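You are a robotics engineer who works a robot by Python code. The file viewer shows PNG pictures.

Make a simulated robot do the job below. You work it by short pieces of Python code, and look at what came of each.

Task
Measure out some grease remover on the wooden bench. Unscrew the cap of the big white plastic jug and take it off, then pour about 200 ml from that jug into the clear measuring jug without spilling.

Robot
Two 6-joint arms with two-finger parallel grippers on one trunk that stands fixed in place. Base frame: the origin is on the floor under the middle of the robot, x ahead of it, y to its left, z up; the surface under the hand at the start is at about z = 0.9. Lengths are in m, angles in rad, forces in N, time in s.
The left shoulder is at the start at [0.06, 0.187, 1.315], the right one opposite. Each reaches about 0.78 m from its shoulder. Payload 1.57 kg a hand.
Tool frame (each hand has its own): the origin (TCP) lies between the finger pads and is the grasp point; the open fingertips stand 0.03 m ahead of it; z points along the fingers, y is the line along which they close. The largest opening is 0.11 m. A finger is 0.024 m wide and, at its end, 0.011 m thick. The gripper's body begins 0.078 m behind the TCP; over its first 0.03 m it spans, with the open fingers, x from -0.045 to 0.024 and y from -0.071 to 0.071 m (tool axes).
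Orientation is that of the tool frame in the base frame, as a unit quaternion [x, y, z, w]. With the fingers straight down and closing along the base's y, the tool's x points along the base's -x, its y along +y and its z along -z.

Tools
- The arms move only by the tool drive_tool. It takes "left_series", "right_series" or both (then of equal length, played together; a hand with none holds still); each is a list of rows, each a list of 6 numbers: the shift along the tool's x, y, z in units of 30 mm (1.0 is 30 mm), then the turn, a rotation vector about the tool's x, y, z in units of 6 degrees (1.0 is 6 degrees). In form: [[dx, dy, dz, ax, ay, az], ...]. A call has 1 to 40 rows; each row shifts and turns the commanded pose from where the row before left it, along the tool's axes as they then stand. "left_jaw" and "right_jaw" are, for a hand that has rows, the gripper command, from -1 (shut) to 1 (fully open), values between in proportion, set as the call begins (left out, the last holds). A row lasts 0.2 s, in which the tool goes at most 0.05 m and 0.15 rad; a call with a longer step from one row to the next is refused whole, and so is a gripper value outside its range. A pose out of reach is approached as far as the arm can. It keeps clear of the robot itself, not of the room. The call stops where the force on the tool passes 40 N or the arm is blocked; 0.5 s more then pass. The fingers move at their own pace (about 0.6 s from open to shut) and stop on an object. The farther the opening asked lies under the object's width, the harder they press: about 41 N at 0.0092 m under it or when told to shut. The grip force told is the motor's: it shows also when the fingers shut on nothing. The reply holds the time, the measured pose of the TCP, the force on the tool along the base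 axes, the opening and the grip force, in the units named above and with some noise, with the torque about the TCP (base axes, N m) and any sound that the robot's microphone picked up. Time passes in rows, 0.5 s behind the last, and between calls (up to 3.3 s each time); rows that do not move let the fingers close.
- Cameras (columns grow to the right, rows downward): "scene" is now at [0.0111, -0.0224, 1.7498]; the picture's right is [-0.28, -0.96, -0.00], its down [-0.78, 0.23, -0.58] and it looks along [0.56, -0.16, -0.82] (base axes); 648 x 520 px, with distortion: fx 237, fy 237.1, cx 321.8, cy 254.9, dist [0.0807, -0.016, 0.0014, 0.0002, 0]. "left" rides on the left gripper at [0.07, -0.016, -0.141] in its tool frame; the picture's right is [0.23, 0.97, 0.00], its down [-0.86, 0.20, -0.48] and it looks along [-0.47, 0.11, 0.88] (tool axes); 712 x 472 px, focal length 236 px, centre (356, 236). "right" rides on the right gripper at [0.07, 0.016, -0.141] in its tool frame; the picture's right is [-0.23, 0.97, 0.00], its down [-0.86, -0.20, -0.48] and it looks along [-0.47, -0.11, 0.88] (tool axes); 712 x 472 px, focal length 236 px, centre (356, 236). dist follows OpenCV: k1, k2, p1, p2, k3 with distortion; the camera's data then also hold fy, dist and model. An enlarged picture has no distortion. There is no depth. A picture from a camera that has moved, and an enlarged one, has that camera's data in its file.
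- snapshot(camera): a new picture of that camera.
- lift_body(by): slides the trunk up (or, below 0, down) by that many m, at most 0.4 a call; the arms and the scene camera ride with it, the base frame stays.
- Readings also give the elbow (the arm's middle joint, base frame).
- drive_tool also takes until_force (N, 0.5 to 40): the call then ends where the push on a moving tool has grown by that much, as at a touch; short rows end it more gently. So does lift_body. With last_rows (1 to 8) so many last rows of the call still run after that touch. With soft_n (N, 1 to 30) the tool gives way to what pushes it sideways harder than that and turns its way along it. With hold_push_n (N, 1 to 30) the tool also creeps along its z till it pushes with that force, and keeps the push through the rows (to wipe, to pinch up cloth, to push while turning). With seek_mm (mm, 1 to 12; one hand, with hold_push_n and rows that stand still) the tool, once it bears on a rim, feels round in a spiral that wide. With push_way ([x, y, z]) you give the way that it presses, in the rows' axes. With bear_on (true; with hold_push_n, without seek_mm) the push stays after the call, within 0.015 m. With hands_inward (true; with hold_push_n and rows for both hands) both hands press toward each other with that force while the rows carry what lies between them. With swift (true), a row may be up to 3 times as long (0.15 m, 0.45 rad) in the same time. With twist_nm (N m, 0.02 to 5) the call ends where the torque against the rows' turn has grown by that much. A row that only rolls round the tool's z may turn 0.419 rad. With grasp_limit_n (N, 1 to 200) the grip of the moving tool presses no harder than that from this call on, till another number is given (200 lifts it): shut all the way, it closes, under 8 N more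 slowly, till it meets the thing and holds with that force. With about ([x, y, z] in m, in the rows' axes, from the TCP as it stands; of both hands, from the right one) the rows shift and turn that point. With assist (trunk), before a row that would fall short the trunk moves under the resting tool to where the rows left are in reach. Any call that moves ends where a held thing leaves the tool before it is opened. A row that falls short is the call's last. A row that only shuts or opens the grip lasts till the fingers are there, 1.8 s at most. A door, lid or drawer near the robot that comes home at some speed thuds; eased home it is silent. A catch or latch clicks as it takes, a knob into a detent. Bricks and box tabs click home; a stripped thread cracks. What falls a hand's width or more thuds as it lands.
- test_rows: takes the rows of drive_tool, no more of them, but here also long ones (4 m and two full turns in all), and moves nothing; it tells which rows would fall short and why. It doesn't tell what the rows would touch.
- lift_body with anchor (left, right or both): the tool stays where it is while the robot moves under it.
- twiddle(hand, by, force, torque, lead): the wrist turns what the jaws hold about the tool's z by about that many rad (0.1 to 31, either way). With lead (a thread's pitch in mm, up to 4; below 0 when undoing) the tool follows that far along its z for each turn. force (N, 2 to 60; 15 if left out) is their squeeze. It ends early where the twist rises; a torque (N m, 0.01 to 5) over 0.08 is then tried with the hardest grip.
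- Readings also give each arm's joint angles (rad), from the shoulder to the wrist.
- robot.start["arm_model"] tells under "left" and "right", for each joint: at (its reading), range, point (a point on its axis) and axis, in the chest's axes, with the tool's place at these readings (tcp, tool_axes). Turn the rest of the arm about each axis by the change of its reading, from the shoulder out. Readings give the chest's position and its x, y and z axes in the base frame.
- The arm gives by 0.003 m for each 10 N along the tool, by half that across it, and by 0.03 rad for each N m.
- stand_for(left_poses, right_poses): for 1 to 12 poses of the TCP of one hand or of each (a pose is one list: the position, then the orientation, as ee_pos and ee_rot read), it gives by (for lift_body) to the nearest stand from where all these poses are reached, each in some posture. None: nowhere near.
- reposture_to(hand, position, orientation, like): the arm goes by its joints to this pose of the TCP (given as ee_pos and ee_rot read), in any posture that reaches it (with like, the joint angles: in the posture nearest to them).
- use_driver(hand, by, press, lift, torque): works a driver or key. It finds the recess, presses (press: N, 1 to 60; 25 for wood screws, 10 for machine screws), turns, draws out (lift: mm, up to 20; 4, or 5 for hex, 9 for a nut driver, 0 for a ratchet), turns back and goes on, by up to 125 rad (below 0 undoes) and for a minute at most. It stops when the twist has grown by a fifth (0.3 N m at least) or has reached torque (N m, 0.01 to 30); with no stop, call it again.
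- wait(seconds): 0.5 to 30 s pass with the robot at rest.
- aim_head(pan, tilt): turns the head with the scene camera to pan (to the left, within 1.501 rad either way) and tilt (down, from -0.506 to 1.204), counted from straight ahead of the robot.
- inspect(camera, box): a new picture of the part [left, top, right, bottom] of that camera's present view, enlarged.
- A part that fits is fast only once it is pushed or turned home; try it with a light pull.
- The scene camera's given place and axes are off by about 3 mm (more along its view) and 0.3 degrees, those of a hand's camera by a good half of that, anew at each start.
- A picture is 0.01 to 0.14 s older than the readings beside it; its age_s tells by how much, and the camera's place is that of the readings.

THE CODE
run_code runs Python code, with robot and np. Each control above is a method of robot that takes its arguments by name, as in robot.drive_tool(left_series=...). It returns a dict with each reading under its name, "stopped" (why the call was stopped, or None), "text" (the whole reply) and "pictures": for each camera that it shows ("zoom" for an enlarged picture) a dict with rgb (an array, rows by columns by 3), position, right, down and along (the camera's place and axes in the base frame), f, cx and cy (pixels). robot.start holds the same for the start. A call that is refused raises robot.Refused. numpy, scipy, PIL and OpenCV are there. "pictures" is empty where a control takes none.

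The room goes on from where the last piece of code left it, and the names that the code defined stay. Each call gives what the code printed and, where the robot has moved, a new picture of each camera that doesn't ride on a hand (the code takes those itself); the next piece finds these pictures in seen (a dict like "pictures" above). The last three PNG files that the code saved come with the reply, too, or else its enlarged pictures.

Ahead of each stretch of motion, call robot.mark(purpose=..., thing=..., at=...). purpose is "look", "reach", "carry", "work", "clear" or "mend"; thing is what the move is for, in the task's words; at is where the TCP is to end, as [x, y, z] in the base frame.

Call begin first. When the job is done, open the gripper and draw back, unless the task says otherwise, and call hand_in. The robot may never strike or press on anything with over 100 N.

Request:
begin()

```text
The code runs in /workdir/runs/start0.
t: 0.0
left_ee_pos: [0.4006, -0.0771, 1.3128]
left_ee_rot: [0.0, 1.0, 0.001, 0.0]
left_force: [0.0, -0.4, -1.1]
left_ft_torque: [0.0, 0.03, 0.01]
left_finger_gap: 0.1102
left_finger_force: 0.0
left_joint angles: [-0.66, 0.541, 0.0, 1.105, 0.0, 1.496, 0.66]
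left_elbow: [0.1995, 0.0797, 1.5424]
right_ee_pos: [0.3198, -0.3452, 1.3622]
right_ee_rot: [0.0, 1.0, 0.001, -0.001]
right_force: [0.0, -0.2, 0.8]
right_ft_torque: [0.0, 0.02, 0.01]
right_finger_gap: 0.1098
right_finger_force: 0.1
right_joint angles: [0.543, 0.054, 0.0, 1.62, 0.0, 1.468, -0.543]
right_elbow: [0.1038, -0.2106, 1.5995]
trunk travel left (down, up): [-0.843, 0.147]
chest position: [-0.0002, -0.0014, 1.3157]
chest axes: [[1.0, 0.0004, -0.0008], [-0.0004, 1.0, 0.0011], [0.0008, -0.0011, 1.0]]
head pan, tilt: [-0.286, 0.951]
at 0 s; pictures: scene
```

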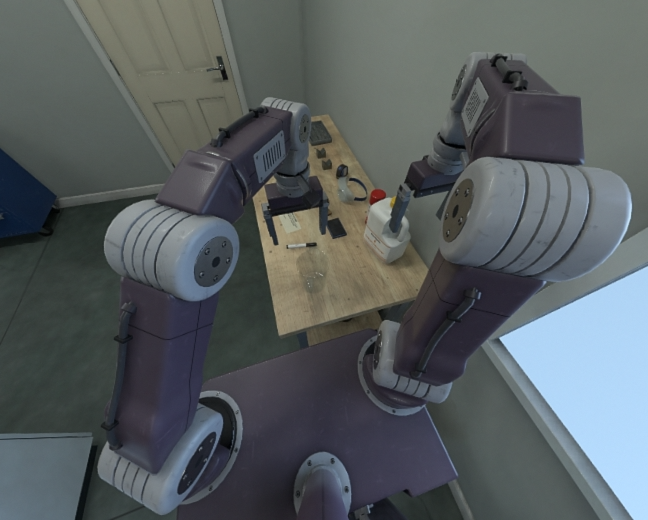

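```python
from PIL import Image
import json
def save(p,name):
    Image.fromarray(p['rgb']).save(name)
print(robot.start.keys())
print(robot.start['arm_model'])
r=robot.inspect(camera='scene',box=[270,170,430,310]); z0=r['pictures']['zoom']; save(z0,'z0.png')
print({k:v for k,v in z0.items() if k!='rgb'}, z0['rgb'].shape)
r=robot.snapshot(camera='left'); L0=r['pictures']['left']; save(L0,'L0.png')
r=robot.snapshot(camera='right'); R0=r['pictures']['right']; save(R0,'R0.png')
for p in (L0,R0): print({k:v for k,v in p.items() if k!='rgb'})
```

```text
dict_keys(['stopped', 'text', 't', 'left_ee_pos', 'left_ee_rot', 'left_force', 'left_ft_torque', 'left_finger_gap', 'left_finger_force', 'left_joint angles', 'left_elbow', 'right_ee_pos', 'right_ee_rot', 'right_force', 'right_ft_torque', 'right_finger_gap', 'right_finger_force', 'right_joint angles', 'right_elbow', 'trunk travel left (down, up)', 'chest position', 'chest axes', 'head pan, tilt', 'pictures', 'arm_model'])
{'left': {'at': [-0.65904, 0.5407, 0.0, 1.10532, 0.0, 1.4954, 0.65939], 'range': [[-2.25147, 2.25147], [-0.31416, 2.70526], [0.0, 0.0], [0.03491, 2.56563], [-2.86234, 2.86234], [-0.95993, 2.00713], [-3.00197, 3.00197]], 'point': [[0.059, 0.1887, -0.0998], [0.059, 0.1888, 0.0002], [0.0938, 0.1619, 0.0737], [0.1977, 0.0815, 0.2282], [0.263, 0.0309, 0.2555], [0.3977, -0.0735, 0.2429], [0.3978, -0.0736, 0.1729]], 'axis': [[-0.0008, 0.0011, 1.0], [0.6124, 0.7905, -0.0004], [0.0, 0.0, 0.0], [0.6124, 0.7905, -0.0004], [-0.7884, 0.6108, 0.0739], [0.6124, 0.7905, -0.0004], [-0.0009, 0.0012, 1.0]], 'slides': [False, False, False, False, False, False, False], 'tcp': [0.398, -0.0738, -0.0001], 'tool_axes': [[-1.0, -0.0002, -0.0009], [-0.0002, 1.0, -0.0012], [0.0009, -0.0012, -1.0]]}, 'right': {'at': [0.54262, 0.05323, 0.0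, 1.61967, 0.0, 1.46869, -0.54297], 'range': [[-2.25147, 2.25147], [-0.31416, 2.70526], [0.0, 0.0], [0.03491, 2.56563], [-2.86234, 2.86234], [-0.95993, 2.00713], [-3.00197, 3.00197]], 'point': [[0.059, -0.186, -0.0994], [0.059, -0.1859, 0.0006], [0.0628, -0.1882, 0.0862], [0.1003, -0.2107, 0.2841], [0.1717, -0.2537, 0.3093], [0.3173, -0.3415, 0.2921], [0.3174, -0.3416, 0.2221]], 'axis': [[0.0008, -0.0011, -1.0], [0.5163, 0.8564, -0.0005], [0.0, 0.0, 0.0], [0.5163, 0.8564, -0.0005], [0.852, -0.5137, -0.1007], [0.5163, 0.8564, -0.0006], [0.0008, -0.0012, -1.0]], 'slides': [False, False, False, False, False, False, False], 'tcp': [0.3175, -0.3418, 0.0491], 'tool_axes': [[-1.0, -0.0004, -0.0008], [-0.0004, 1.0, -0.0012], [0.0008, -0.0012, -1.0]]}}
{'position': array([ 0.0111, -0.0224,  1.7498]), 'right': array([-2.818e-01, -9.595e-01, -8.000e-04]), 'down': array([-0.7819,  0.2302, -0.5794]), 'along': array([ 0.5561, -0.1626, -0.8151]), 'f': 887.6, 'cx': 221.2, 'cy': 314.7, 'age_s': 0.108} (520, 648, 3)
{'position': array([ 0.3302, -0.0907,  1.4558]), 'right': array([-2.287e-01,  9.735e-01,  5.000e-04]), 'down': array([0.8552, 0.2006, 0.4779]), 'along': array([ 0.4651,  0.1098, -0.8784]), 'f': 236.4, 'cx': 356.0, 'cy': 236.0, 'age_s': 0.085}
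{'position': array([ 0.2497, -0.329 ,  1.5041]), 'right': array([0.2268, 0.9739, 0.0028]), 'down': array([ 0.8556, -0.2007,  0.4771]), 'along': array([ 0.4652, -0.1059, -0.8789]), 'f': 236.4, 'cx': 356.0, 'cy': 236.0, 'age_s': 0.107}
at 0 s; pictures: z0.png, L0.png, R0.png
```

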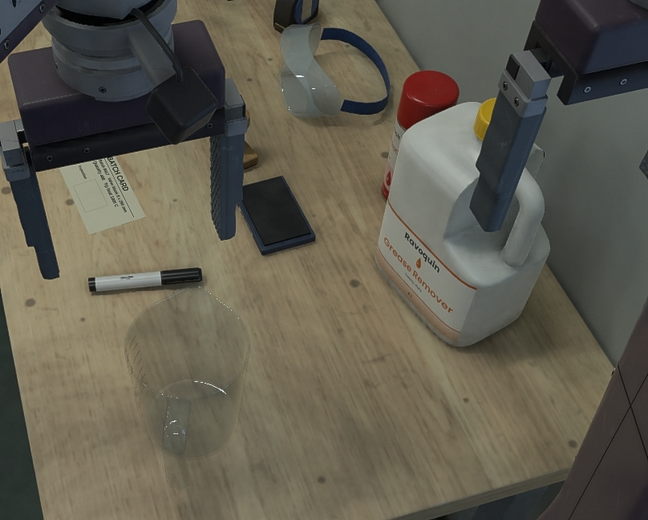

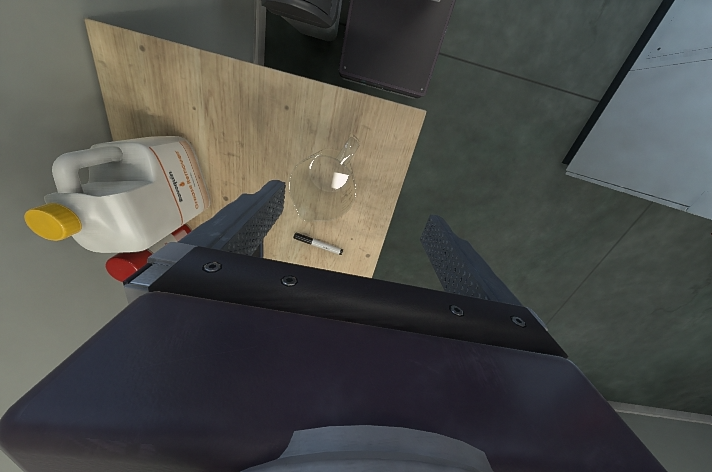

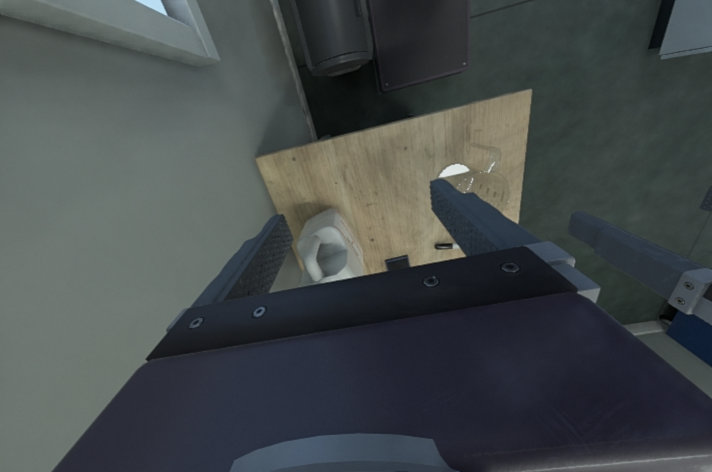

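```python
def insp(cam,box,name):
    r=robot.inspect(camera=cam,box=box); p=r['pictures']['zoom']; save(p,name); return p
zl1=insp('left',[10,120,230,300],'a.png')
zl2=insp('left',[265,125,385,235],'b.png')
zs1=insp('scene',[285,235,345,300],'c.png')
for p in (zl1,zl2,zs1): print({k:v for k,v in p.items() if k!='rgb'}, p['rgb'].shape)
```

```text
{'position': array([ 0.3302, -0.0907,  1.4558]), 'right': array([-2.287e-01,  9.735e-01,  5.000e-04]), 'down': array([0.8552, 0.2006, 0.4779]), 'along': array([ 0.4651,  0.1098, -0.8784]), 'f': 620.0, 'cx': 933.5, 'cy': 304.2, 'age_s': 0.085} (472, 712, 3)
{'position': array([ 0.3302, -0.0907,  1.4558]), 'right': array([-2.287e-01,  9.735e-01,  5.000e-04]), 'down': array([0.8552, 0.2006, 0.4779]), 'along': array([ 0.4651,  0.1098, -0.8784]), 'f': 1014.5, 'cx': 489.0, 'cy': 476.3, 'age_s': 0.085} (472, 712, 3)
{'position': array([ 0.0111, -0.0224,  1.7498]), 'right': array([-2.818e-01, -9.595e-01, -8.000e-04]), 'down': array([-0.7819,  0.2302, -0.5794]), 'along': array([ 0.5561, -0.1626, -0.8151]), 'f': 1900.6, 'cx': 378.1, 'cy': 159.3, 'age_s': 0.108} (520, 648, 3)
at 0 s; pictures: a.png, b.png, c.png
```

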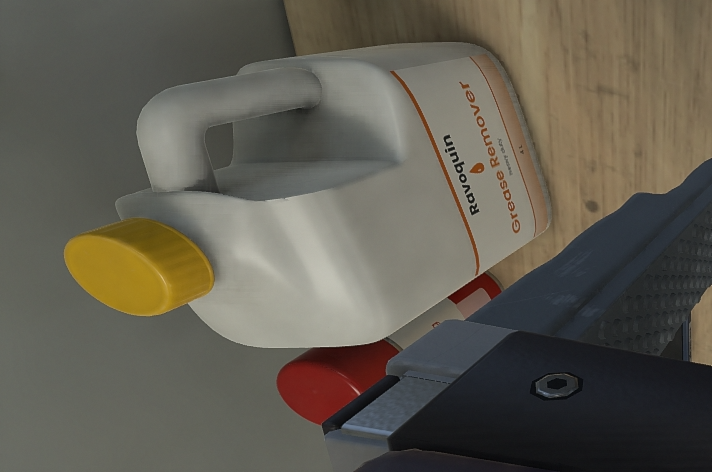

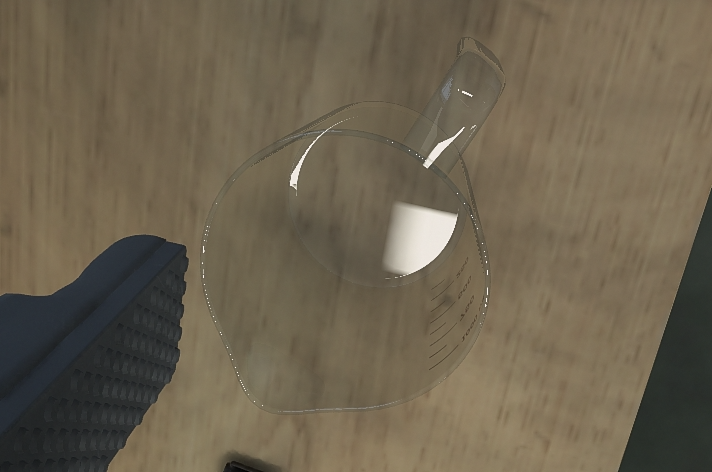

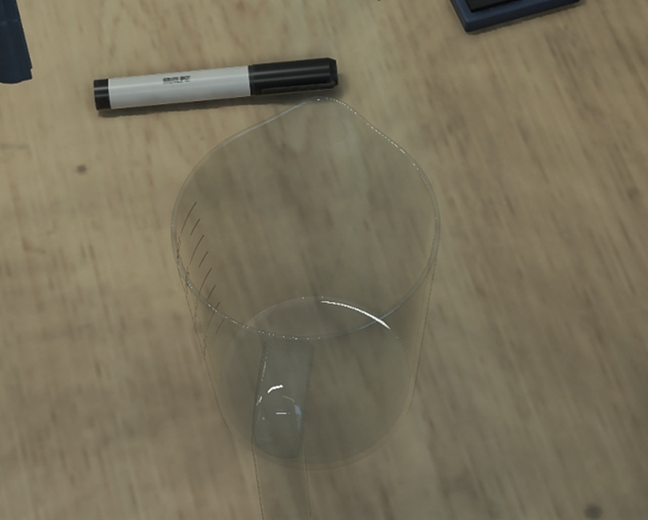

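```python
zr1=insp('right',[285,195,395,290],'a.png')
zs2=insp('scene',[350,180,425,270],'b.png')
zr2=insp('right',[425,135,525,215],'c.png')
for p in (zr1,zs2,zr2): print({k:v for k,v in p.items() if k!='rgb'}, p['rgb'].shape)
def ray(p,u,v):
    d=np.array(p['along'])+np.array(p['right'])*(u-p['cx'])/p['f']+np.array(p['down'])*(v-p['cy'])/p['f']
    return np.array(p['position']),d/np.linalg.norm(d)
def onz(p,u,v,z):
    o,d=ray(p,u,v); return o+d*(z-o[2])/d[2]
def tri(*obs):
    A=np.zeros((3,3));b=np.zeros(3);rs=[]
    for p,u,v in obs:
        o,d=ray(p,u,v); M=np.eye(3)-np.outer(d,d);A+=M;b+=M@o;rs.append((o,M))
    x=np.linalg.solve(A,b); return x,[round(float(np.linalg.norm(M@(x-o))),4) for o,M in rs]
def proj(p,X):
    X=np.atleast_2d(X)-np.array(p['position']); z=X@np.array(p['along'])
    return np.stack([p['cx']+p['f']*(X@np.array(p['right']))/z,p['cy']+p['f']*(X@np.array(p['down']))/z],1)
np.set_printoptions(precision=4,suppress=True)
print('corner',tri((L0,84,18),(R0,256,157)),tri((L0,426,110),(R0,532,89)))
print('pen',tri((L0,294,235),(R0,436,246),(z0,202,274)))
```

```text
{'position': array([ 0.2497, -0.329 ,  1.5041]), 'right': array([0.2268, 0.9739, 0.0028]), 'down': array([ 0.8556, -0.2007,  0.4771]), 'along': array([ 0.4652, -0.1059, -0.8789]), 'f': 1174.6, 'cx': 435.5, 'cy': 203.7, 'age_s': 0.107} (472, 712, 3)
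{'position': array([ 0.0111, -0.0224,  1.7498]), 'right': array([-2.818e-01, -9.595e-01, -8.000e-04]), 'down': array([-0.7819,  0.2302, -0.5794]), 'along': array([ 0.5561, -0.1626, -0.8151]), 'f': 1378.8, 'cx': -53.1, 'cy': 432.0, 'age_s': 0.108} (520, 648, 3)
{'position': array([ 0.2497, -0.329 ,  1.5041]), 'right': array([0.2268, 0.9739, 0.0028]), 'down': array([ 0.8556, -0.2007,  0.4771]), 'along': array([ 0.4652, -0.1059, -0.8789]), 'f': 1394.9, 'cx': -346.1, 'cy': 595.9, 'age_s': 0.107} (472, 712, 3)
corner (array([ 0.3015, -0.5917,  0.901 ]), [0.0035, 0.0035]) (array([0.3018, 0.0509, 0.9049]), [0.0, 0.0])
pen (array([ 0.6475, -0.1819,  0.9146]), [0.0031, 0.0009, 0.0032])
at 0 s; pictures: a.png, b.png, c.png
```

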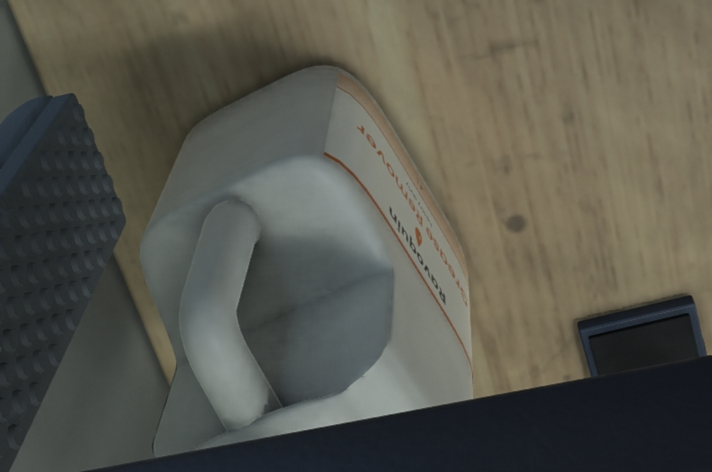

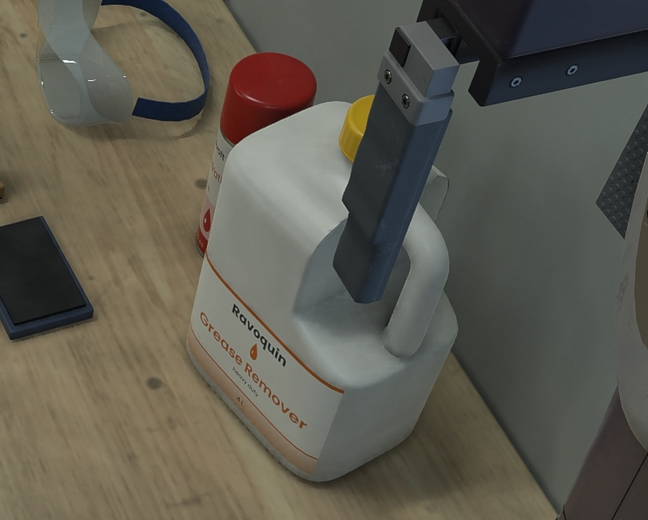

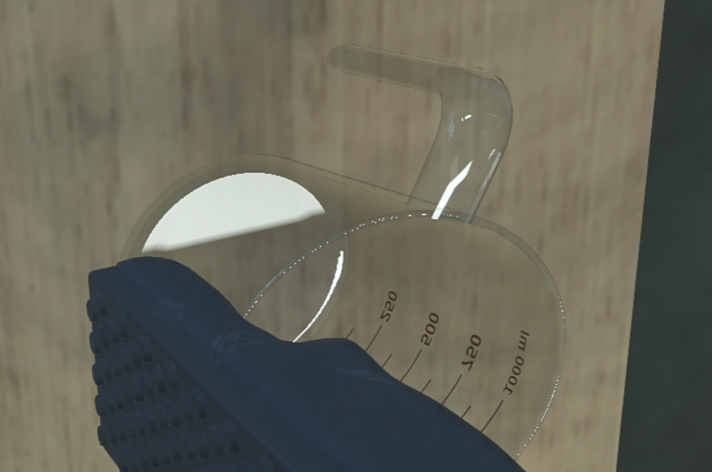

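```python
print('label near top',tri((zl1,391,71),(zs2,344,393),(zr1,324,153)))
print('label far top',tri((zl1,477,274),(zs2,205,254)))
print('logo',tri((zl1,477,168),(zs2,254,352),(zr1,418,238)))
print('4L',tri((zl1,523,150),(zs2,240,402)))
print('label near bottom',tri((zl1,471,56),(zs2,319,458),(zr1,337,86)))
print('handle foot',tri((zl1,318,88),(zs2,400,345),(zr1,232,215)))
print('spout of meas',tri((zl2,262,408),(zs1,323,97)))
print('handle root',tri((zl2,442,169),(zs1,289,338),(zr2,441,214)))
print('redcap top',tri((zl1,318,392),(zs2,273,82)))
for z in (1.16,1.18,1.2,1.22):
    print(z,onz(zl1,116,273,z), proj(zs2,onz(zl1,116,273,z)))
for uv in [(186,350),(215,398),(310,480),(330,481),(410,437)]:
    print(onz(zs2,*uv,0.905))
for uv in [(325,66),(190,130)]:
    print(onz(zr1,*uv,0.905))
```

```text
label near top (array([ 0.4733, -0.4344,  1.0098]), [0.0016, 0.0018, 0.0011])
label far top (array([ 0.6308, -0.4042,  0.9938]), [0.0025, 0.0025])
logo (array([ 0.5454, -0.4068,  0.9776]), [0.0013, 0.002, 0.0011])
4L (array([ 0.5554, -0.4166,  0.899 ]), [0.0004, 0.0004])
label near bottom (array([ 0.4733, -0.434 ,  0.9301]), [0.0014, 0.0023, 0.0013])
handle foot (array([ 0.4967, -0.4866,  1.0105]), [0.0017, 0.0027, 0.0023])
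spout of meas (array([ 0.5435, -0.1491,  1.0316]), [0.0018, 0.0018])
handle root (array([ 0.4181, -0.0956,  1.0352]), [0.0066, 0.0056, 0.0018])
redcap top (array([ 0.7039, -0.4727,  1.08  ]), [0.0022, 0.0022])
1.16 [ 0.5672 -0.4785  1.16  ] [[395.8211 115.9551]]
1.18 [ 0.5512 -0.4523  1.18  ] [[377.5521 116.32  ]]
1.2 [ 0.5352 -0.426   1.2   ] [[357.9455 116.7115]]
1.22 [ 0.5191 -0.3998  1.22  ] [[336.8489 117.1329]]
[ 0.6102 -0.3932  0.905 ]
[ 0.5602 -0.3967  0.905 ]
[ 0.4708 -0.4342  0.905 ]
[ 0.4659 -0.4479  0.905 ]
[ 0.485  -0.5226  0.905 ]
[ 0.4698 -0.4405  0.905 ]
[ 0.4896 -0.5246  0.905 ]
at 0 s; pictures: none, as the robot has not moved
```

```python
zl3=insp('left',[15,190,105,250],'a.png')
zl4=insp('left',[40,130,160,210],'b.png')
zs3=insp('scene',[375,190,420,250],'c.png')
for p in (zl3,zl4,zs3): print({k:v for k,v in p.items() if k in('f','cx','cy')}, p['rgb'].shape)
```

```text
{'f': 1859.9, 'cx': 2684.5, 'cy': 361.9} (472, 712, 3)
{'f': 1394.9, 'cx': 1866.4, 'cy': 625.4} (472, 712, 3)
{'f': 2071.7, 'cx': -330.0, 'cy': 562.3} (520, 648, 3)
at 0 s; pictures: a.png, b.png, c.png
```

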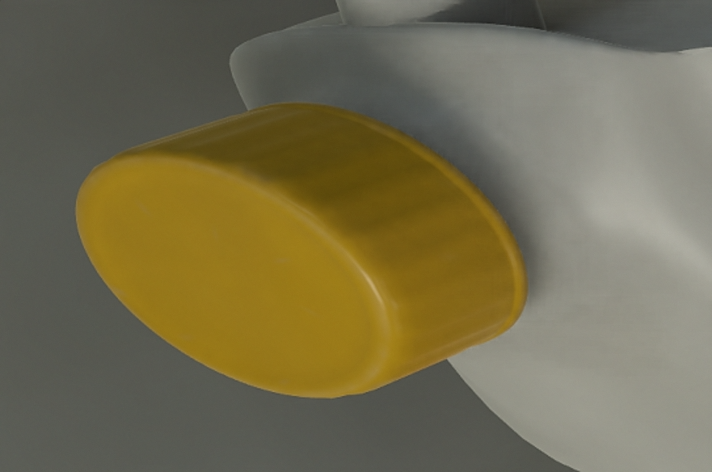

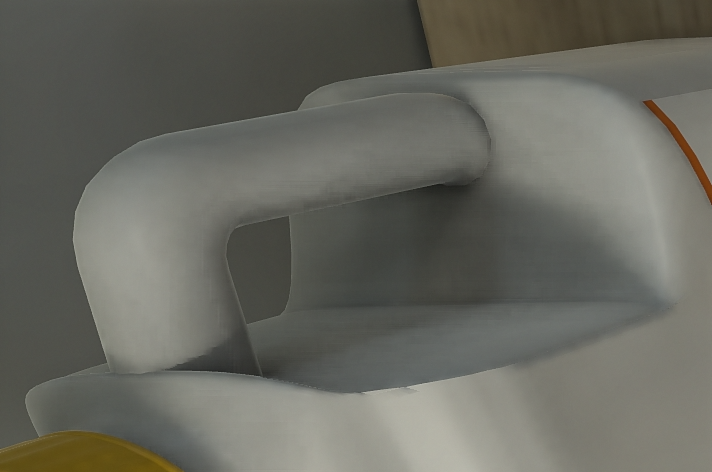

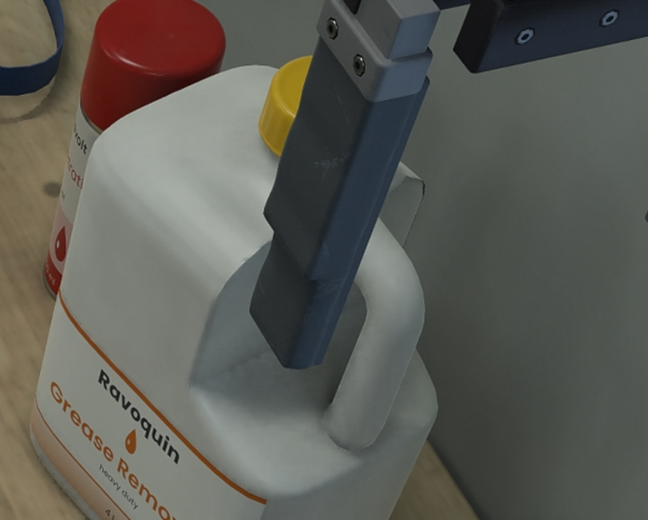

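```python
import cv2
from scipy.optimize import least_squares
from scipy.spatial.transform import Rotation as Rot, Slerp
def circ(c,r,z,n=120):
    t=np.linspace(0,2*np.pi,n,endpoint=False); return np.stack([c[0]+r*np.cos(t),c[1]+r*np.sin(t),np.full(n,z)],1)
def hull_d(p,X,pts):
    h=cv2.convexHull(proj(p,X).astype(np.float32))
    return np.array([cv2.pointPolygonTest(h,(float(u),float(v)),True) for u,v in pts])
def ymask(p):
    h=cv2.cvtColor(p['rgb'],cv2.COLOR_RGB2HSV); m=((h[...,0]>15)&(h[...,0]<35)&(h[...,1]>150)).astype(np.uint8)
    cs,_=cv2.findContours(m,cv2.RETR_EXTERNAL,cv2.CHAIN_APPROX_NONE); return max(cs,key=cv2.contourArea)[:,0,:]
cl=ymask(zl3)[::8]; cs_=np.array([(308,55),(296,58),(284,65),(276,74),(270,88),(264,105),(259,120),(260,133),(267,146),(278,156)])
def capX(q): return np.vstack([circ(q[:2],q[4]-0.0015,q[2]),circ(q[:2],q[4],q[2]-0.002),circ(q[:2],q[4],q[3])])
def res(q): return np.r_[hull_d(zl3,capX(q),cl),3*hull_d(zs3,capX(q),cs_)]
s=least_squares(res,[0.555,-0.455,1.18,1.155,0.022],diff_step=1e-4,x_scale=0.01); print('cap',s.x,np.std(s.fun))
def linedist(p,u,v,A,B):
    o,d=ray(p,u,v); e=(B-A)/np.linalg.norm(B-A); n=np.cross(d,e); return abs((A-o)@n)/np.linalg.norm(n)
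obsV=[(zl4,160,135),(zl4,300,110),(zl4,400,94),(zl4,245,224),(zl4,340,205),(zl4,440,184),(zs3,364,320),(zs3,330,405),(zs3,416,350),(zs3,380,432),(zr1,206,222),(zr1,186,290),(zr1,255,245),(zr1,240,298)]
def resV(q):
    A=np.array([q[0],q[1],1.02]);B=np.array([q[2],q[3],1.11]); return [linedist(*o,A,B)-q[4] for o in obsV]
s=least_squares(resV,[0.495,-0.478,0.495,-0.478,0.013]); print('vert',s.x,s.fun)
obsH=[(zl4,78,270),(zl4,106,360),(zl4,228,265),(zl4,258,365),(zs3,385,226),(zs3,412,268),(zs3,356,282),(zr1,187,360),(zr1,220,420),(zr1,242,335),(zr1,275,395)]
def resH(q):
    A=np.array([0.505,q[0],q[1]]);B=np.array([0.54,q[2],q[3]]); return [linedist(*o,A,B)-q[4] for o in obsH]
s=least_squares(resH,[-0.475,1.12,-0.468,1.125,0.013]); print('hor',s.x,s.fun)
# measuring jug rim
rim=[(zl2,202,260),(zl2,210,210),(zl2,250,160),(zl2,335,129),(zl2,410,148),(zl2,465,200),(zl2,490,275),(zl2,475,345),(zl2,430,388),
 (zs1,171,232),(zs1,185,180),(zs1,185,280),(zs1,230,322),(zs1,300,340),(zs1,380,320),(zs1,425,275),(zs1,440,225),(zs1,425,175),
 (zr2,250,312),(zr2,310,252),(zr2,420,210),(zr2,520,240),(zr2,565,320),(zr2,555,400),(zr2,520,455)]
def resR(q): return [np.linalg.norm(onz(*o,q[2])[:2]-q[:2])-q[3] for o in rim]
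s=least_squares(resR,[0.48,-0.12,1.04,0.06]); print('rim',s.x,s.fun)
base=[(zl2,370,101),(zl2,320,118),(zl2,420,114),(zl2,380,287),(zl2,310,255),(zs1,315,466),(zs1,380,445),(zs1,410,400),(zs1,240,435),(zr2,250,154),(zr2,170,185),(zr2,125,250)]
def resB(q): return [np.linalg.norm(onz(*o,0.905)[:2]-q[:2])-q[2] for o in base]
s=least_squares(resB,[0.48,-0.12,0.05]); print('base',s.x,s.fun)
```

```text
cap [ 0.5628 -0.4675  1.1688  1.146   0.0235] 3.694246777297009
vert [ 0.4932 -0.4831  0.4935 -0.4826  0.012 ] [-0.0007 -0.0002 -0.0002 -0.0003  0.0003  0.0007 -0.0011 -0.0009  0.0017
  0.0014 -0.0006 -0.0015  0.0011  0.0003]
hor [-0.477   1.1142 -0.4683  1.1248  0.0116] [ 0.0007  0.0002 -0.0003  0.0005 -0.0006 -0.0015 -0.0006  0.0006  0.0005
 -0.      0.0003]
rim [ 0.4681 -0.1199  1.0478  0.0595] [-0.0016 -0.0013 -0.0023 -0.0014 -0.0006 -0.0002  0.0011  0.0027  0.0016
 -0.0024 -0.003  -0.0014 -0.      0.0015  0.0027  0.0025  0.0025  0.0013
 -0.0016 -0.0011  0.0001 -0.0006 -0.0001  0.001   0.0007]
base [ 0.4689 -0.1212  0.0498] [-0.0016 -0.0023 -0.0005  0.0009 -0.0004  0.0009  0.0024  0.0017 -0.0013
  0.0009  0.0004 -0.0012]
at 0 s; pictures: none, as the robot has not moved
```

```python
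C0=np.array([0.5628,-0.4675,0.903]); psi0=np.radians(12.6)
U0=np.array([np.cos(psi0),np.sin(psi0),0]);V0=np.array([-np.sin(psi0),np.cos(psi0),0]);Z=np.array([0,0,1.])
def loc(x): return np.array([(x-C0)@U0,(x-C0)@V0,x[2]-C0[2]])
for n,o in dict(lowcorner=((zl4,675,303),(zs3,191,383),(zr1,393,270)),fartop=((zl4,27,395),(zs3,424,182),(zr1,155,448)),mark=((zl4,400,390),(zs3,248,258),(zr1,348,390))).items():
    x,e=tri(*o);print(n,x,e,loc(x))
zf=insp('scene',[255,180,340,255],'a.png')
print({k:v for k,v in zf.items() if k in('f','cx','cy')})
zf2=insp('right',[560,190,712,330],'b.png')
zw=insp('scene',[390,200,648,420],'c.png')
```

```text
lowcorner [ 0.5231 -0.4125  1.0424] [0.0009, 0.0019, 0.001] [-0.0267  0.0623  0.1394]
fartop [ 0.5511 -0.5226  1.11  ] [0.0041, 0.001, 0.0032] [-0.0235 -0.0512  0.207 ]
mark [ 0.5329 -0.4312  1.1101] [0.0009, 0.0025, 0.0026] [-0.0213  0.0419  0.2071]
{'f': 1654.7, 'cx': 492.2, 'cy': 519.0}
at 0 s; pictures: a.png, b.png, c.png
```

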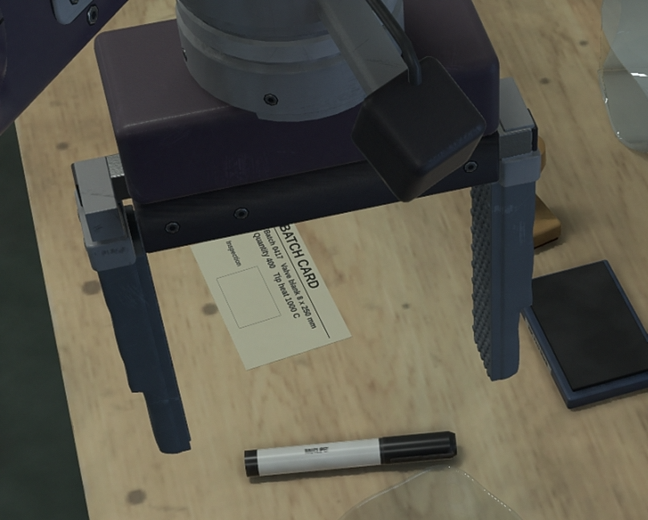

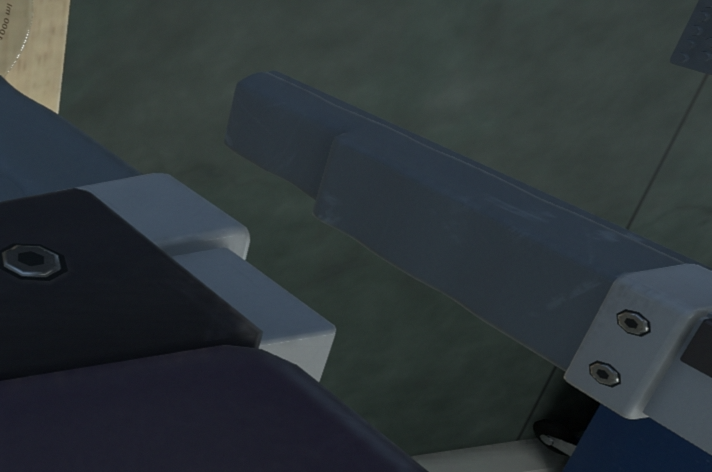

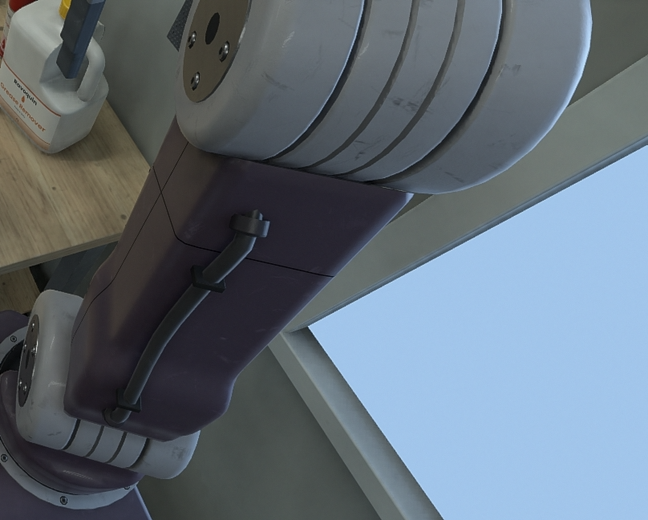

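```python
AM=robot.start['arm_model']
CH0=np.array(robot.start['chest position']); CR=np.array(robot.start['chest axes']).T
IDX=[0,1,3,4,5,6]
def rotm(a,t):
    a=np.array(a,float); a/=np.linalg.norm(a); K=np.array([[0,-a[2],a[1]],[a[2],0,-a[0]],[-a[1],a[0],0]]); return np.eye(3)+np.sin(t)*K+(1-np.cos(t))*K@K
def fk(h,q,dz=0.):
    m=AM[h]; R=np.eye(3); t=np.zeros(3); pts=[];axs=[]
    for k,i in enumerate(IDX):
        p=np.array(m['point'][i]); pts.append(R@p+t); axs.append(R@np.array(m['axis'][i]))
        Ri=rotm(m['axis'][i],q[k]-m['at'][i]); t=t+R@(p-Ri@p); R=R@Ri
    P=R@np.array(m['tcp'])+t; Rt=R@np.array(m['tool_axes']).T
    o=CH0+[0,0,dz]
    return CR@P+o,CR@Rt,np.array(pts)@CR.T+o,np.array(axs)@CR.T
def ik(h,P,R,q0,dz=0.):
    q=np.array(q0,float)
    for it in range(60):
        p,r,pts,axs=fk(h,q,dz)
        e=np.r_[P-p,0.3*Rot.from_matrix(R@r.T).as_rotvec()]
        if np.linalg.norm(e)<1e-5: break
        J=np.vstack([np.cross(axs,p-pts).T,0.3*axs.T])
        dq=J.T@np.linalg.solve(J@J.T+1e-5*np.eye(6),e); q+=dq*min(1,0.3/np.abs(dq).max())
    rg=np.array(AM[h]['range'])[IDX]; mar=np.minimum(q-rg[:,0],rg[:,1]-q)
    return q,np.linalg.norm(e),mar
qL0=np.array(robot.start['left_joint angles'])[IDX]; qR0=np.array(robot.start['right_joint angles'])[IDX]
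print(fk('left',qL0)[0],fk('right',qR0)[0])
rad=np.radians
def jugR(psi,th): return rotm(Z,rad(psi))@rotm([0,1,0],rad(th))   # columns u,v,w
def graspR(de,al):
    z=np.array([np.sin(rad(de))*np.cos(rad(al)),-np.cos(rad(de))*np.cos(rad(al)),-np.sin(rad(al))])
    x=Z-z*z[2]; x/=np.linalg.norm(x); return np.stack([x,np.cross(z,x),z],1)
def interp(A,B,n):
    s=Slerp([0,1],Rot.from_matrix([A[1],B[1]])); return [(A[0]+(B[0]-A[0])*t,s(t).as_matrix()) for t in np.linspace(0,1,n+1)[1:]]
def track(h,poses,q,dz=0.):
    out=[]
    for P,R in poses:
        q,e,m=ik(h,P,R,q,dz); out.append((q,e,m))
    return out
def pose(r,h): return np.array(r[h+'_ee_pos']),Rot.from_quat(r[h+'_ee_rot']).as_matrix()
MJ=np.array([0.4685,-0.1205,1.048])
for de,al in [(0,20),(5,25),(10,25),(10,30)]:
  for dz in (0,0.1):
    G=graspR(de,al); g=np.array([-0.071,0,0.169])-0.008*G[:,2]
    Rj=jugR(12.6,0); Pg=(C0+Rj@g,Rj@G)
    tr=track('right',interp(pose(robot.start,'right'),Pg,15),qR0,dz); qg=tr[-1][0]
    print(de,al,dz,'grasp',qg,round(tr[-1][1],4),'W',fk('right',qg,dz)[2][4])
    for psi in (45,60,75,90):
        q=qg;prev=Pg;s=''
        for th,lip in [(45,MJ+[0,0,0.24]-0.03*jugR(psi,0)[:,0]),(85,MJ+[0,0,0.11]),(115,MJ+[0,0,0.08])]:
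            Rj=jugR(psi,th); Pp=(lip+Rj@(g-[0,0,0.262]),Rj@G)
            tr=track('right',interp(prev,Pp,8),q,dz); q=tr[-1][0];prev=Pp
            s+=' | %s m%.2f'%(np.round(q,2),min(t[2].min() for t in tr))
        print('   ',psi,s)
```

```text
[ 0.3975 -0.0753  1.3152] [ 0.3175 -0.3433  1.3639]
0 20 0 grasp [ 0.1699  1.2077  1.6179 -1.8322  1.1198 -0.3252] 0.0 W [ 0.4421 -0.2528  1.1579]
    45  | [-0.76  0.42  2.43 -1.28  1.4  -1.11] m0.14 | [-0.76  0.89  2.06 -1.24  1.6  -1.67] m0.18 | [-0.77  1.05  1.84 -1.32  1.79 -2.24] m0.22
    60  | [-0.6   0.33  2.65 -1.73  1.3  -0.98] m-0.09 | [-0.72  0.85  2.32 -1.55  1.54 -1.46] m-0.05 | [-0.76  0.99  2.12 -1.55  1.72 -2.02] m0.28
    75  | [-0.28  0.28  2.78 -2.33  1.27 -0.88] m-0.21 | [-0.57  0.85  2.52 -1.96  1.63 -1.28] m-0.19 | [-0.67  0.98  2.36 -1.85  1.77 -1.8 ] m0.07
    90  | [ 0.11  0.3   2.74 -2.99  1.22 -0.83] m-0.18 | [-0.3   0.87  2.64 -2.47  1.83 -1.27] m-0.18 | [-0.48  1.01  2.52 -2.26  1.98 -1.69] m-0.06
0 20 0.1 grasp [ 0.1699  1.546   1.3122 -1.8473  1.1285 -0.2904] 0.0 W [ 0.4421 -0.2528  1.1579]
    45  | [-0.76  0.82  2.37 -1.36  1.31 -0.76] m0.19 | [-0.76  1.24  1.87 -1.24  1.55 -1.52] m0.25 | [-0.77  1.38  1.6  -1.3   1.76 -2.14] m0.25
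    60  | [-0.6   0.83  2.59 -1.83  1.39 -0.54] m-0.02 | [-0.72  1.23  2.11 -1.56  1.54 -1.29] m0.03 | [-0.76  1.34  1.88 -1.53  1.71 -1.9 ] m0.29
    75  | [-0.28  0.86  2.7  -2.38  1.63 -0.52] m-0.14 | [-0.57  1.26  2.29 -1.94  1.7  -1.11] m-0.09 | [-0.67  1.35  2.1  -1.83  1.8  -1.68] m0.20
    90  | [ 0.11  0.85  2.67 -3.    1.7  -0.76] m-0.14 | [-0.3   1.3   2.39 -2.43  1.97 -1.14] m-0.08 | [-0.48  1.4   2.24 -2.22  2.05 -1.59] m-0.04
5 25 0 grasp [ 0.2129  1.1218  1.7361 -1.9501  1.0103 -0.291 ] 0.0 W [ 0.4247 -0.2662  1.1781]
    45  | [-0.72  0.31  2.41 -1.24  1.32 -1.28] m0.14 | [-0.74  0.85  1.99 -1.17  1.57 -1.8 ] m0.20 | [-0.74  1.06  1.71 -1.24  1.81 -2.35] m0.20
    60  | [-0.56  0.2   2.62 -1.67  1.16 -1.2 ] m-0.05 | [-0.71  0.78  2.26 -1.47  1.47 -1.63] m-0.01 | [-0.75  0.98  2.01 -1.45  1.7  -2.16] m0.31
    75  | [-0.25  0.14  2.72 -2.27  1.02 -1.08] m-0.16 | [-0.6   0.75  2.47 -1.86  1.48 -1.45] m-0.14 | [-0.71  0.94  2.27 -1.73  1.69 -1.94] m0.12
    90  | [ 0.1   0.16  2.69 -2.95  0.92 -0.91] m-0.12 | [-0.37  0.75  2.61 -2.34  1.61 -1.37] m-0.14 | [-0.57  0.95  2.46 -2.1   1.82 -1.77] m-0.03
5 25 0.1 grasp [ 0.2129  1.4536  1.4714 -1.9878  1.0363 -0.2186] 0.0 W [ 0.4247 -0.2662  1.1781]
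    45  | [-0.72  0.71  2.4  -1.36  1.21 -0.89] m0.16 | [-0.74  1.18  1.83 -1.18  1.5  -1.65] m0.23 | [-0.74  1.38  1.49 -1.22  1.78 -2.26] m0.23
    60  | [-0.56  0.69  2.61 -1.85  1.25 -0.69] m-0.04 | [-0.71  1.15  2.09 -1.49  1.45 -1.43] m0.02 | [-0.75  1.32  1.79 -1.44  1.68 -2.04] m0.32
    75  | [-0.25  0.7   2.71 -2.42  1.41 -0.66] m-0.15 | [-0.6   1.16  2.28 -1.87  1.54 -1.24] m-0.11 | [-0.71  1.31  2.03 -1.72  1.71 -1.81] m0.30
    90  | [ 0.1   0.7   2.68 -2.99  1.44 -0.82] m-0.12 | [-0.37  1.2   2.41 -2.32  1.77 -1.2 ] m-0.10 | [-0.57  1.34  2.21 -2.06  1.89 -1.65] m0.12
10 25 0 grasp [ 0.2425  1.1001  1.8196 -2.1061  1.0113 -0.2105] 0.0 W [ 0.4061 -0.273   1.1781]
    45  | [-0.71  0.23  2.45 -1.26  1.25 -1.35] m0.09 | [-0.73  0.78  2.02 -1.16  1.51 -1.88] m0.16 | [-0.74  1.02  1.69 -1.2   1.77 -2.44] m0.23
    60  | [-0.51  0.11  2.65 -1.71  1.06 -1.29] m-0.08 | [-0.7   0.7   2.28 -1.46  1.39 -1.73] m-0.04 | [-0.75  0.93  2.   -1.41  1.64 -2.25] m0.33
    75  | [-0.17  0.06  2.72 -2.35  0.88 -1.14] m-0.16 | [-0.58  0.66  2.49 -1.87  1.38 -1.55] m-0.14 | [-0.72  0.87  2.26 -1.7   1.61 -2.05] m0.11
    90  | [ 0.17  0.11  2.65 -3.09  0.77 -0.89] m-0.23 | [-0.36  0.65  2.63 -2.37  1.47 -1.47] m-0.13 | [-0.59  0.87  2.47 -2.07  1.7  -1.87] m-0.04
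10 25 0.1 grasp [ 0.2425  1.4348  1.5588 -2.1439  1.0503 -0.1372] 0.0 W [ 0.4061 -0.273   1.1781]
    45  | [-0.71  0.64  2.47 -1.43  1.15 -0.9 ] m0.10 | [-0.73  1.11  1.88 -1.17  1.43 -1.7 ] m0.16 | [-0.74  1.33  1.49 -1.18  1.73 -2.33] m0.27
    60  | [-0.51  0.62  2.66 -1.96  1.2  -0.72] m-0.10 | [-0.7   1.08  2.13 -1.51  1.37 -1.49] m-0.04 | [-0.75  1.26  1.8  -1.4   1.62 -2.12] m0.39
    75  | [-0.17  0.63  2.74 -2.55  1.34 -0.73] m-0.18 | [-0.58  1.08  2.33 -1.91  1.46 -1.3 ] m-0.14 | [-0.72  1.24  2.05 -1.69  1.63 -1.89] m0.27
    90  | [ 0.17  0.62  2.67 -3.11  1.3  -0.86] m-0.25 | [-0.36  1.11  2.45 -2.37  1.68 -1.27] m-0.14 | [-0.59  1.27  2.24 -2.04  1.78 -1.71] m0.14
10 30 0 grasp [ 0.2648  1.0452  1.8236 -2.0726  0.8966 -0.2763] 0.0 W [ 0.41   -0.2823  1.1975]
    45  | [-0.67  0.23  2.38 -1.18  1.25 -1.46] m0.16 | [-0.71  0.82  1.92 -1.09  1.56 -1.95] m0.24 | [-0.72  1.08  1.58 -1.17  1.85 -2.47] m0.16
    60  | [-0.51  0.11  2.56 -1.56  1.03 -1.44] m0.01 | [-0.69  0.73  2.18 -1.37  1.42 -1.81] m0.04 | [-0.74  0.98  1.89 -1.36  1.71 -2.29] m0.30
    75  | [-0.22  0.05  2.65 -2.12  0.81 -1.33] m-0.08 | [-0.6   0.68  2.4  -1.75  1.37 -1.64] m-0.07 | [-0.72  0.92  2.16 -1.62  1.64 -2.09] m0.19
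    90  | [ 0.09  0.08  2.61 -2.85  0.65 -1.04] m-0.04 | [-0.43  0.65  2.56 -2.21  1.42 -1.52] m-0.08 | [-0.63  0.9   2.38 -1.95  1.7  -1.9 ] m0.03
10 30 0.1 grasp [ 0.2649  1.3745  1.5904 -2.1356  0.9456 -0.1723] 0.0 W [ 0.41   -0.2823  1.1975]
    45  | [-0.67  0.6   2.41 -1.34  1.12 -1.04] m0.15 | [-0.71  1.13  1.79 -1.1   1.47 -1.78] m0.23 | [-0.72  1.4   1.36 -1.15  1.82 -2.39] m0.19
    60  | [-0.51  0.56  2.6  -1.84  1.1  -0.88] m-0.04 | [-0.69  1.08  2.04 -1.41  1.38 -1.6 ] m0.03 | [-0.74  1.31  1.68 -1.35  1.68 -2.18] m0.33
    75  | [-0.22  0.55  2.69 -2.41  1.17 -0.82] m-0.13 | [-0.6   1.08  2.25 -1.79  1.41 -1.4 ] m-0.09 | [-0.72  1.28  1.94 -1.61  1.65 -1.95] m0.35
    90  | [ 0.09  0.56  2.65 -2.95  1.16 -0.89] m-0.09 | [-0.43  1.1   2.39 -2.22  1.58 -1.3 ] m-0.08 | [-0.63  1.29  2.15 -1.93  1.76 -1.75] m0.20
at 0 s; pictures: none, as the robot has not moved
```

```python
G=graspR(5,22); g=np.array([-0.071,0,0.169])-0.006*G[:,2]
# jug surface points (jug frame)
def jugpts():
    P=[]
    for w,a,b in [(0,.085,.06),(.05,.089,.064),(.1,.089,.064),(.15,.089,.064),(.185,.089,.064),(.21,.078,.055),(.235,.04,.035),(.266,.024,.024)]:
        for t in np.linspace(0,2*np.pi,32,endpoint=False):
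            e=0.4 if w<.22 else 1
            P.append([a*np.sign(np.cos(t))*abs(np.cos(t))**e,b*np.sign(np.sin(t))*abs(np.sin(t))**e,w])
    return np.array(P)
JP=jugpts()
def dMJ(X):
    r=np.linalg.norm(X[:,:2]-MJ[:2],axis=1)-0.065; h=X[:,2]-MJ[2]
    return np.hypot(np.maximum(r,0),np.maximum(h,0)).min()
def armpts(h,q,dz):
    p,r,pts,_=fk(h,q,dz); S,E,W=pts[1],pts[2],pts[4]
    return np.vstack([np.linspace(S,E,8),np.linspace(E,W,8),np.linspace(W,p-0.09*r[:,2],5)])
Rj=jugR(12.6,0); Pg=(C0+Rj@g,Rj@G); qg=track('right',interp(pose(robot.start,'right'),Pg,15),qR0)[-1][0]
rng=np.random.default_rng(0); outs=[]
for dz in (0,0.1):
  for th in (0,15,30,40,50):
    best=None
    for k in range(6000):
        psi=rng.uniform(0,80); cap=np.array([rng.uniform(.33,.55),rng.uniform(-.3,0),rng.uniform(1.17,1.38)])
        Rj=jugR(psi,th); O=cap-Rj@[0,0,.266]; X=JP@Rj.T+O
        if X[:,2].min()<0.93 or dMJ(X)<0.03: continue
        Wr=O+Rj@(g-0.243*G[:,2]); Wl=cap+Rj[:,2]*(0.243+0.01+0.035)
        dr=np.linalg.norm(Wr-[.059,-.187,1.316+dz]); dl=np.linalg.norm(Wl-[.059,.187,1.316+dz])
        sc=min(dr-0.219,0.541-dl)
        if best is None or sc>best[0]: best=(sc,psi,cap,dr,dl,O,Rj,Wr,Wl)
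    sc,psi,cap,dr,dl,O,Rj,Wr,Wl=best
    print(dz,th,'score %.3f psi %.0f'%(sc,psi),cap,'dr %.3f dl %.3f'%(dr,dl),Wr,Wl,ik('right',O+Rj@g,Rj@G,[-0.5,.6,2.3,-1.4,1.3,-1],dz)[0])
```

```text
0 0 score 0.155 psi 16 [ 0.332  -0.0002  1.2259] dr 0.413 dl 0.386 [0.1818 0.1964 1.2222] [ 0.332  -0.0002  1.5139] [-1.26    1.0344  1.6533 -0.6158  1.5523 -0.2768]
0 15 score 0.119 psi 27 [ 0.3381 -0.0044  1.2213] dr 0.368 dl 0.422 [0.1543 0.16   1.2413] [0.4045 0.0295 1.4995] [-1.3019  0.9017  1.9    -0.6612  1.4413 -0.5064]
0 30 score 0.087 psi 43 [ 0.3486 -0.0043  1.2573] dr 0.306 dl 0.449 [0.133  0.1096 1.2996] [0.4542 0.0936 1.5067] [-1.3253  0.6282  2.1925 -0.8007  1.4143 -0.8101]
0 40 score 0.092 psi 38 [ 0.3306 -0.0273  1.1963] dr 0.311 dl 0.440 [0.1314 0.1085 1.252 ] [0.4759 0.0874 1.4169] [-1.3296  0.7905  2.1709 -0.6846  1.363  -0.8694]
0 50 score 0.083 psi 45 [ 0.3531 -0.0255  1.1805] dr 0.302 dl 0.456 [0.1469 0.0934 1.2479] [0.5089 0.1307 1.3656] [-1.2663  0.7941  2.2125 -0.8146  1.3547 -1.0314]
0.1 0 score 0.196 psi 25 [ 0.3359 -0.0067  1.1991] dr 0.426 dl 0.345 [0.1567 0.1639 1.1954] [ 0.3359 -0.0067  1.4871] [-1.2983  1.3826  1.58   -0.7507  1.3154 -0.1313]
0.1 15 score 0.139 psi 25 [ 0.3538 -0.0024  1.209 ] dr 0.419 dl 0.402 [0.1762 0.1687 1.229 ] [0.4214 0.0291 1.4872] [-1.2518  1.282   1.6229 -0.6846  1.3582 -0.4441]
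0.1 30 score 0.122 psi 31 [ 0.3331 -0.0119  1.2088] dr 0.379 dl 0.419 [0.1452 0.1433 1.2511] [0.4564 0.0624 1.4582] [-1.3147  1.1725  1.8406 -0.6455  1.2991 -0.6474]
0.1 40 score 0.113 psi 38 [ 0.3338 -0.0096  1.1923] dr 0.363 dl 0.428 [0.1343 0.1257 1.248 ] [0.4788 0.1055 1.4129] [-1.3337  1.1681  1.9235 -0.7049  1.2631 -0.7831]
0.1 50 score 0.120 psi 50 [ 0.3307 -0.003   1.1709] dr 0.339 dl 0.418 [0.1146 0.0967 1.2383] [0.4717 0.1667 1.356 ] [-1.3764  1.1889  2.0385 -0.8446  1.2056 -0.8612]
at 0 s; pictures: none, as the robot has not moved
```

```python
for dz in (0,0.1):
  for th in (0,15,30,40,50):
    best=None
    for k in range(8000):
        psi=rng.uniform(0,80); cap=np.array([rng.uniform(.33,.55),rng.uniform(-.3,-0.14),rng.uniform(1.17,1.38)])
        Rj=jugR(psi,th); O=cap-Rj@[0,0,.266]; X=JP@Rj.T+O
        if X[:,2].min()<0.93 or dMJ(X)<0.035: continue
        Wr=O+Rj@(g-0.243*G[:,2]); Wl=cap+Rj[:,2]*(0.243+0.01+0.035)
        if Wr[0]<0.2: continue
        dr=np.linalg.norm(Wr-[.059,-.187,1.316+dz]); dl=np.linalg.norm(Wl-[.059,.187,1.316+dz])
        sc=min(dr-0.219,0.541-dl)
        if best is None or sc>best[0]: best=(sc,psi,cap,dr,dl,O,Rj,Wr,Wl)
    sc,psi,cap,dr,dl,O,Rj,Wr,Wl=best
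    qr=ik('right',O+Rj@g,Rj@G,[-0.5,.6,2.3,-1.4,1.3,-1],dz)[0]
    ql=ik('left',cap+0.01*Rj[:,2],Rj@np.diag([-1,1,-1.]),qL0,dz)[0]
    A=armpts('right',qr,dz);B=armpts('left',ql,dz); d=np.linalg.norm(A[:,None]-B[None],axis=2).min()
    print(dz,th,'score %.3f psi %.0f'%(sc,psi),cap,'dr %.3f dl %.3f'%(dr,dl),Wr,np.round(qr,2),np.round(ql,2),'arms %.3f'%d)
```

```text
0 0 score -0.018 psi 2 [ 0.368  -0.1441  1.3552] dr 0.342 dl 0.559 [0.2677 0.0821 1.3514] [-0.91  0.54  2.02 -0.72  1.61 -0.4 ] [-0.82  0.8   0.41 -0.    1.92  0.86] arms 0.032
0 15 score 0.014 psi 7 [ 0.336  -0.1439  1.2625] dr 0.310 dl 0.527 [0.2215 0.0745 1.2825] [-1.01  0.69  2.18 -0.6   1.4  -0.45] [-0.76  0.74  0.95  0.2   1.62  0.86] arms 0.055
0 30 score 0.001 psi 16 [ 0.3452 -0.155   1.2046] dr 0.283 dl 0.540 [0.2058 0.045  1.2469] [-1.01  0.78  2.29 -0.69  1.25 -0.61] [-0.65  1.    0.77  0.41  1.69  0.9 ] arms 0.060
0 40 score -0.002 psi 80 [ 0.4757 -0.2789  1.21  ] dr 0.222 dl 0.543 [ 0.2367 -0.3097  1.2657] [ 0.6   0.67  2.56 -3.37  1.31 -0.77] [-0.6   1.17  0.52  0.66  1.2   1.84] arms 0.200
0 50 score 0.003 psi 78 [ 0.5177 -0.1519  1.2569] dr 0.222 dl 0.536 [ 0.2799 -0.1627  1.3243] [-0.11  0.41  2.55 -2.52  1.11 -1.04] [-0.29  1.09  0.6   0.88  1.43  1.52] arms 0.200
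0.1 0 score 0.047 psi 5 [ 0.332  -0.1503  1.3636] dr 0.310 dl 0.494 [0.2213 0.0709 1.3599] [-1.01  0.76  2.18 -0.69  1.34 -0.14] [-0.89  0.57  1.22 -0.    1.35  0.98] arms 0.045
0.1 15 score 0.035 psi 7 [ 0.3344 -0.1691  1.2577] dr 0.314 dl 0.506 [0.2163 0.0475 1.2777] [-0.98  1.05  2.15 -0.72  1.13 -0.24] [-0.8   0.89  1.09  0.21  1.33  0.86] arms 0.019
0.1 30 score 0.023 psi 11 [ 0.338  -0.1413  1.2046] dr 0.344 dl 0.518 [0.2145 0.0689 1.2469] [-1.02  1.16  2.02 -0.62  1.17 -0.54] [-0.65  1.1   0.98  0.38  1.44  0.72] arms 0.028
0.1 40 score 0.027 psi 80 [ 0.4576 -0.2403  1.1928] dr 0.246 dl 0.497 [ 0.2184 -0.2696  1.2485] [ 0.48  1.23  2.46 -3.24  1.76 -0.8 ] [-0.56  1.17  0.97  0.86  0.91  1.42] arms 0.200
0.1 50 score 0.033 psi 80 [ 0.4557 -0.2765  1.1881] dr 0.252 dl 0.502 [ 0.2185 -0.297   1.2555] [ 0.6   1.18  2.43 -3.31  1.72 -1.01] [-0.57  1.28  0.88  1.09  0.92  1.28] arms 0.200
at 0 s; pictures: none, as the robot has not moved
```

```python
from scipy.optimize import minimize
def evalU(x,th,dz,G,g,verbose=False):
    cap=x[:3];psi=x[3]*200
    Rj=jugR(psi,th); O=cap-Rj@[0,0,.266]; X=JP@Rj.T+O
    Wr=O+Rj@(g-0.243*G[:,2]); Wl=cap+Rj[:,2]*(0.243+0.01+0.03)
    dr=np.linalg.norm(Wr-[.059,-.187,1.316+dz]); dl=np.linalg.norm(Wl-[.059,.187,1.316+dz])
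    qr,e,m=ik('right',O+Rj@g,Rj@G,[-0.5,.8,2.3,-1.8,1.3,-1],dz)
    ql,e2,m2=ik('left',cap+0.01*Rj[:,2],Rj@np.diag([-1,1,-1.]),[-0.5,1.1,1,.6,1.2,1.2],dz)
    A=armpts('right',qr,dz);B=armpts('left',ql,dz); d=np.linalg.norm(A[:,None]-B[None],axis=2).min()
    c=np.array([X[:,2].min()-0.903-0.01,dMJ(X)-0.01,dr-0.219,0.541-dl,m[[0,1,3,4,5]].min()*0.1,m2[[0,1,3,4]].min()*0.1,(d-0.12)*0.6])
    if verbose: print(dz,th,'psi %.0f'%psi,cap,np.round(c,3),np.round(qr,2),np.round(ql,2),'arms %.3f'%d,'Wr',Wr)
    return -c.min()
for de,al in [(0,15),(5,22)]:
  G=graspR(de,al); g=np.array([-0.071,0,0.169])-0.004*G[:,2]; print(de,al)
  for dz in (0.12,):
    for th in (20,30,40,50):
        s=minimize(evalU,[0.48,-0.2,1.21,0.33],args=(th,dz,G,g),method='Nelder-Mead',options=dict(maxfev=250))
        evalU(s.x,th,dz,G,g,True)
```

```text
0 15
0.12 20 psi 66 [ 0.4504 -0.2087  1.2531] [0.061 0.005 0.018 0.005 0.005 0.069 0.005] [-0.04  1.39  2.49 -2.56  1.96  0.03] [-0.64  1.21  0.55  0.35  1.32  1.71] arms 0.128 Wr [ 0.2008 -0.1818  1.2463]
0.12 30 psi 64 [ 0.4539 -0.2022  1.2385] [0.053 0.012 0.022 0.012 0.012 0.076 0.012] [-0.13  1.38  2.47 -2.4   1.89 -0.07] [-0.55  1.21  0.68  0.55  1.25  1.49] arms 0.140 Wr [ 0.2053 -0.1677  1.2453]
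0.12 40 psi 73 [ 0.4953 -0.1559  1.2645] [0.093 0.023 0.022 0.022 0.024 0.079 0.053] [-0.14  1.15  2.47 -2.54  1.77 -0.45] [-0.37  1.14  0.83  0.75  1.22  1.36] arms 0.208 Wr [ 0.2451 -0.1601  1.2848]
0.12 50 psi 78 [ 0.5134 -0.1248  1.2675] [0.118 0.031 0.031 0.032 0.032 0.078 0.053] [-0.2   1.05  2.44 -2.54  1.69 -0.69] [-0.24  1.14  0.94  0.95  1.22  1.18] arms 0.208 Wr [ 0.2654 -0.1458  1.3006]
5 22
0.12 20 psi 68 [ 0.4532 -0.2063  1.2468] [0.055 0.002 0.002 0.008 0.007 0.073 0.02 ] [ 0.08  1.26  2.56 -2.79  1.82 -0.14] [-0.63  1.2   0.6   0.35  1.27  1.72] arms 0.154 Wr [ 0.2091 -0.1994  1.2737]
0.12 30 psi 68 [ 0.4592 -0.2071  1.2213] [0.035 0.016 0.016 0.016 0.016 0.083 0.039] [ 0.05  1.29  2.5  -2.71  1.79 -0.29] [-0.55  1.23  0.7   0.56  1.17  1.52] arms 0.185 Wr [ 0.2173 -0.1959  1.2629]
0.12 40 psi 69 [ 0.4704 -0.1998  1.2175] [0.046 0.019 0.019 0.019 0.024 0.083 0.048] [ 0.    1.22  2.49 -2.62  1.72 -0.46] [-0.47  1.27  0.74  0.77  1.17  1.35] arms 0.200 Wr [ 0.2314 -0.1875  1.2726]
0.12 50 psi 70 [ 0.4638 -0.2047  1.1943] [0.045 0.024 0.024 0.024 0.024 0.085 0.048] [-0.01  1.27  2.46 -2.56  1.76 -0.6 ] [-0.42  1.35  0.8   0.98  1.16  1.15] arms 0.200 Wr [ 0.2282 -0.1862  1.2611]
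at 0 s; pictures: none, as the robot has not moved
```

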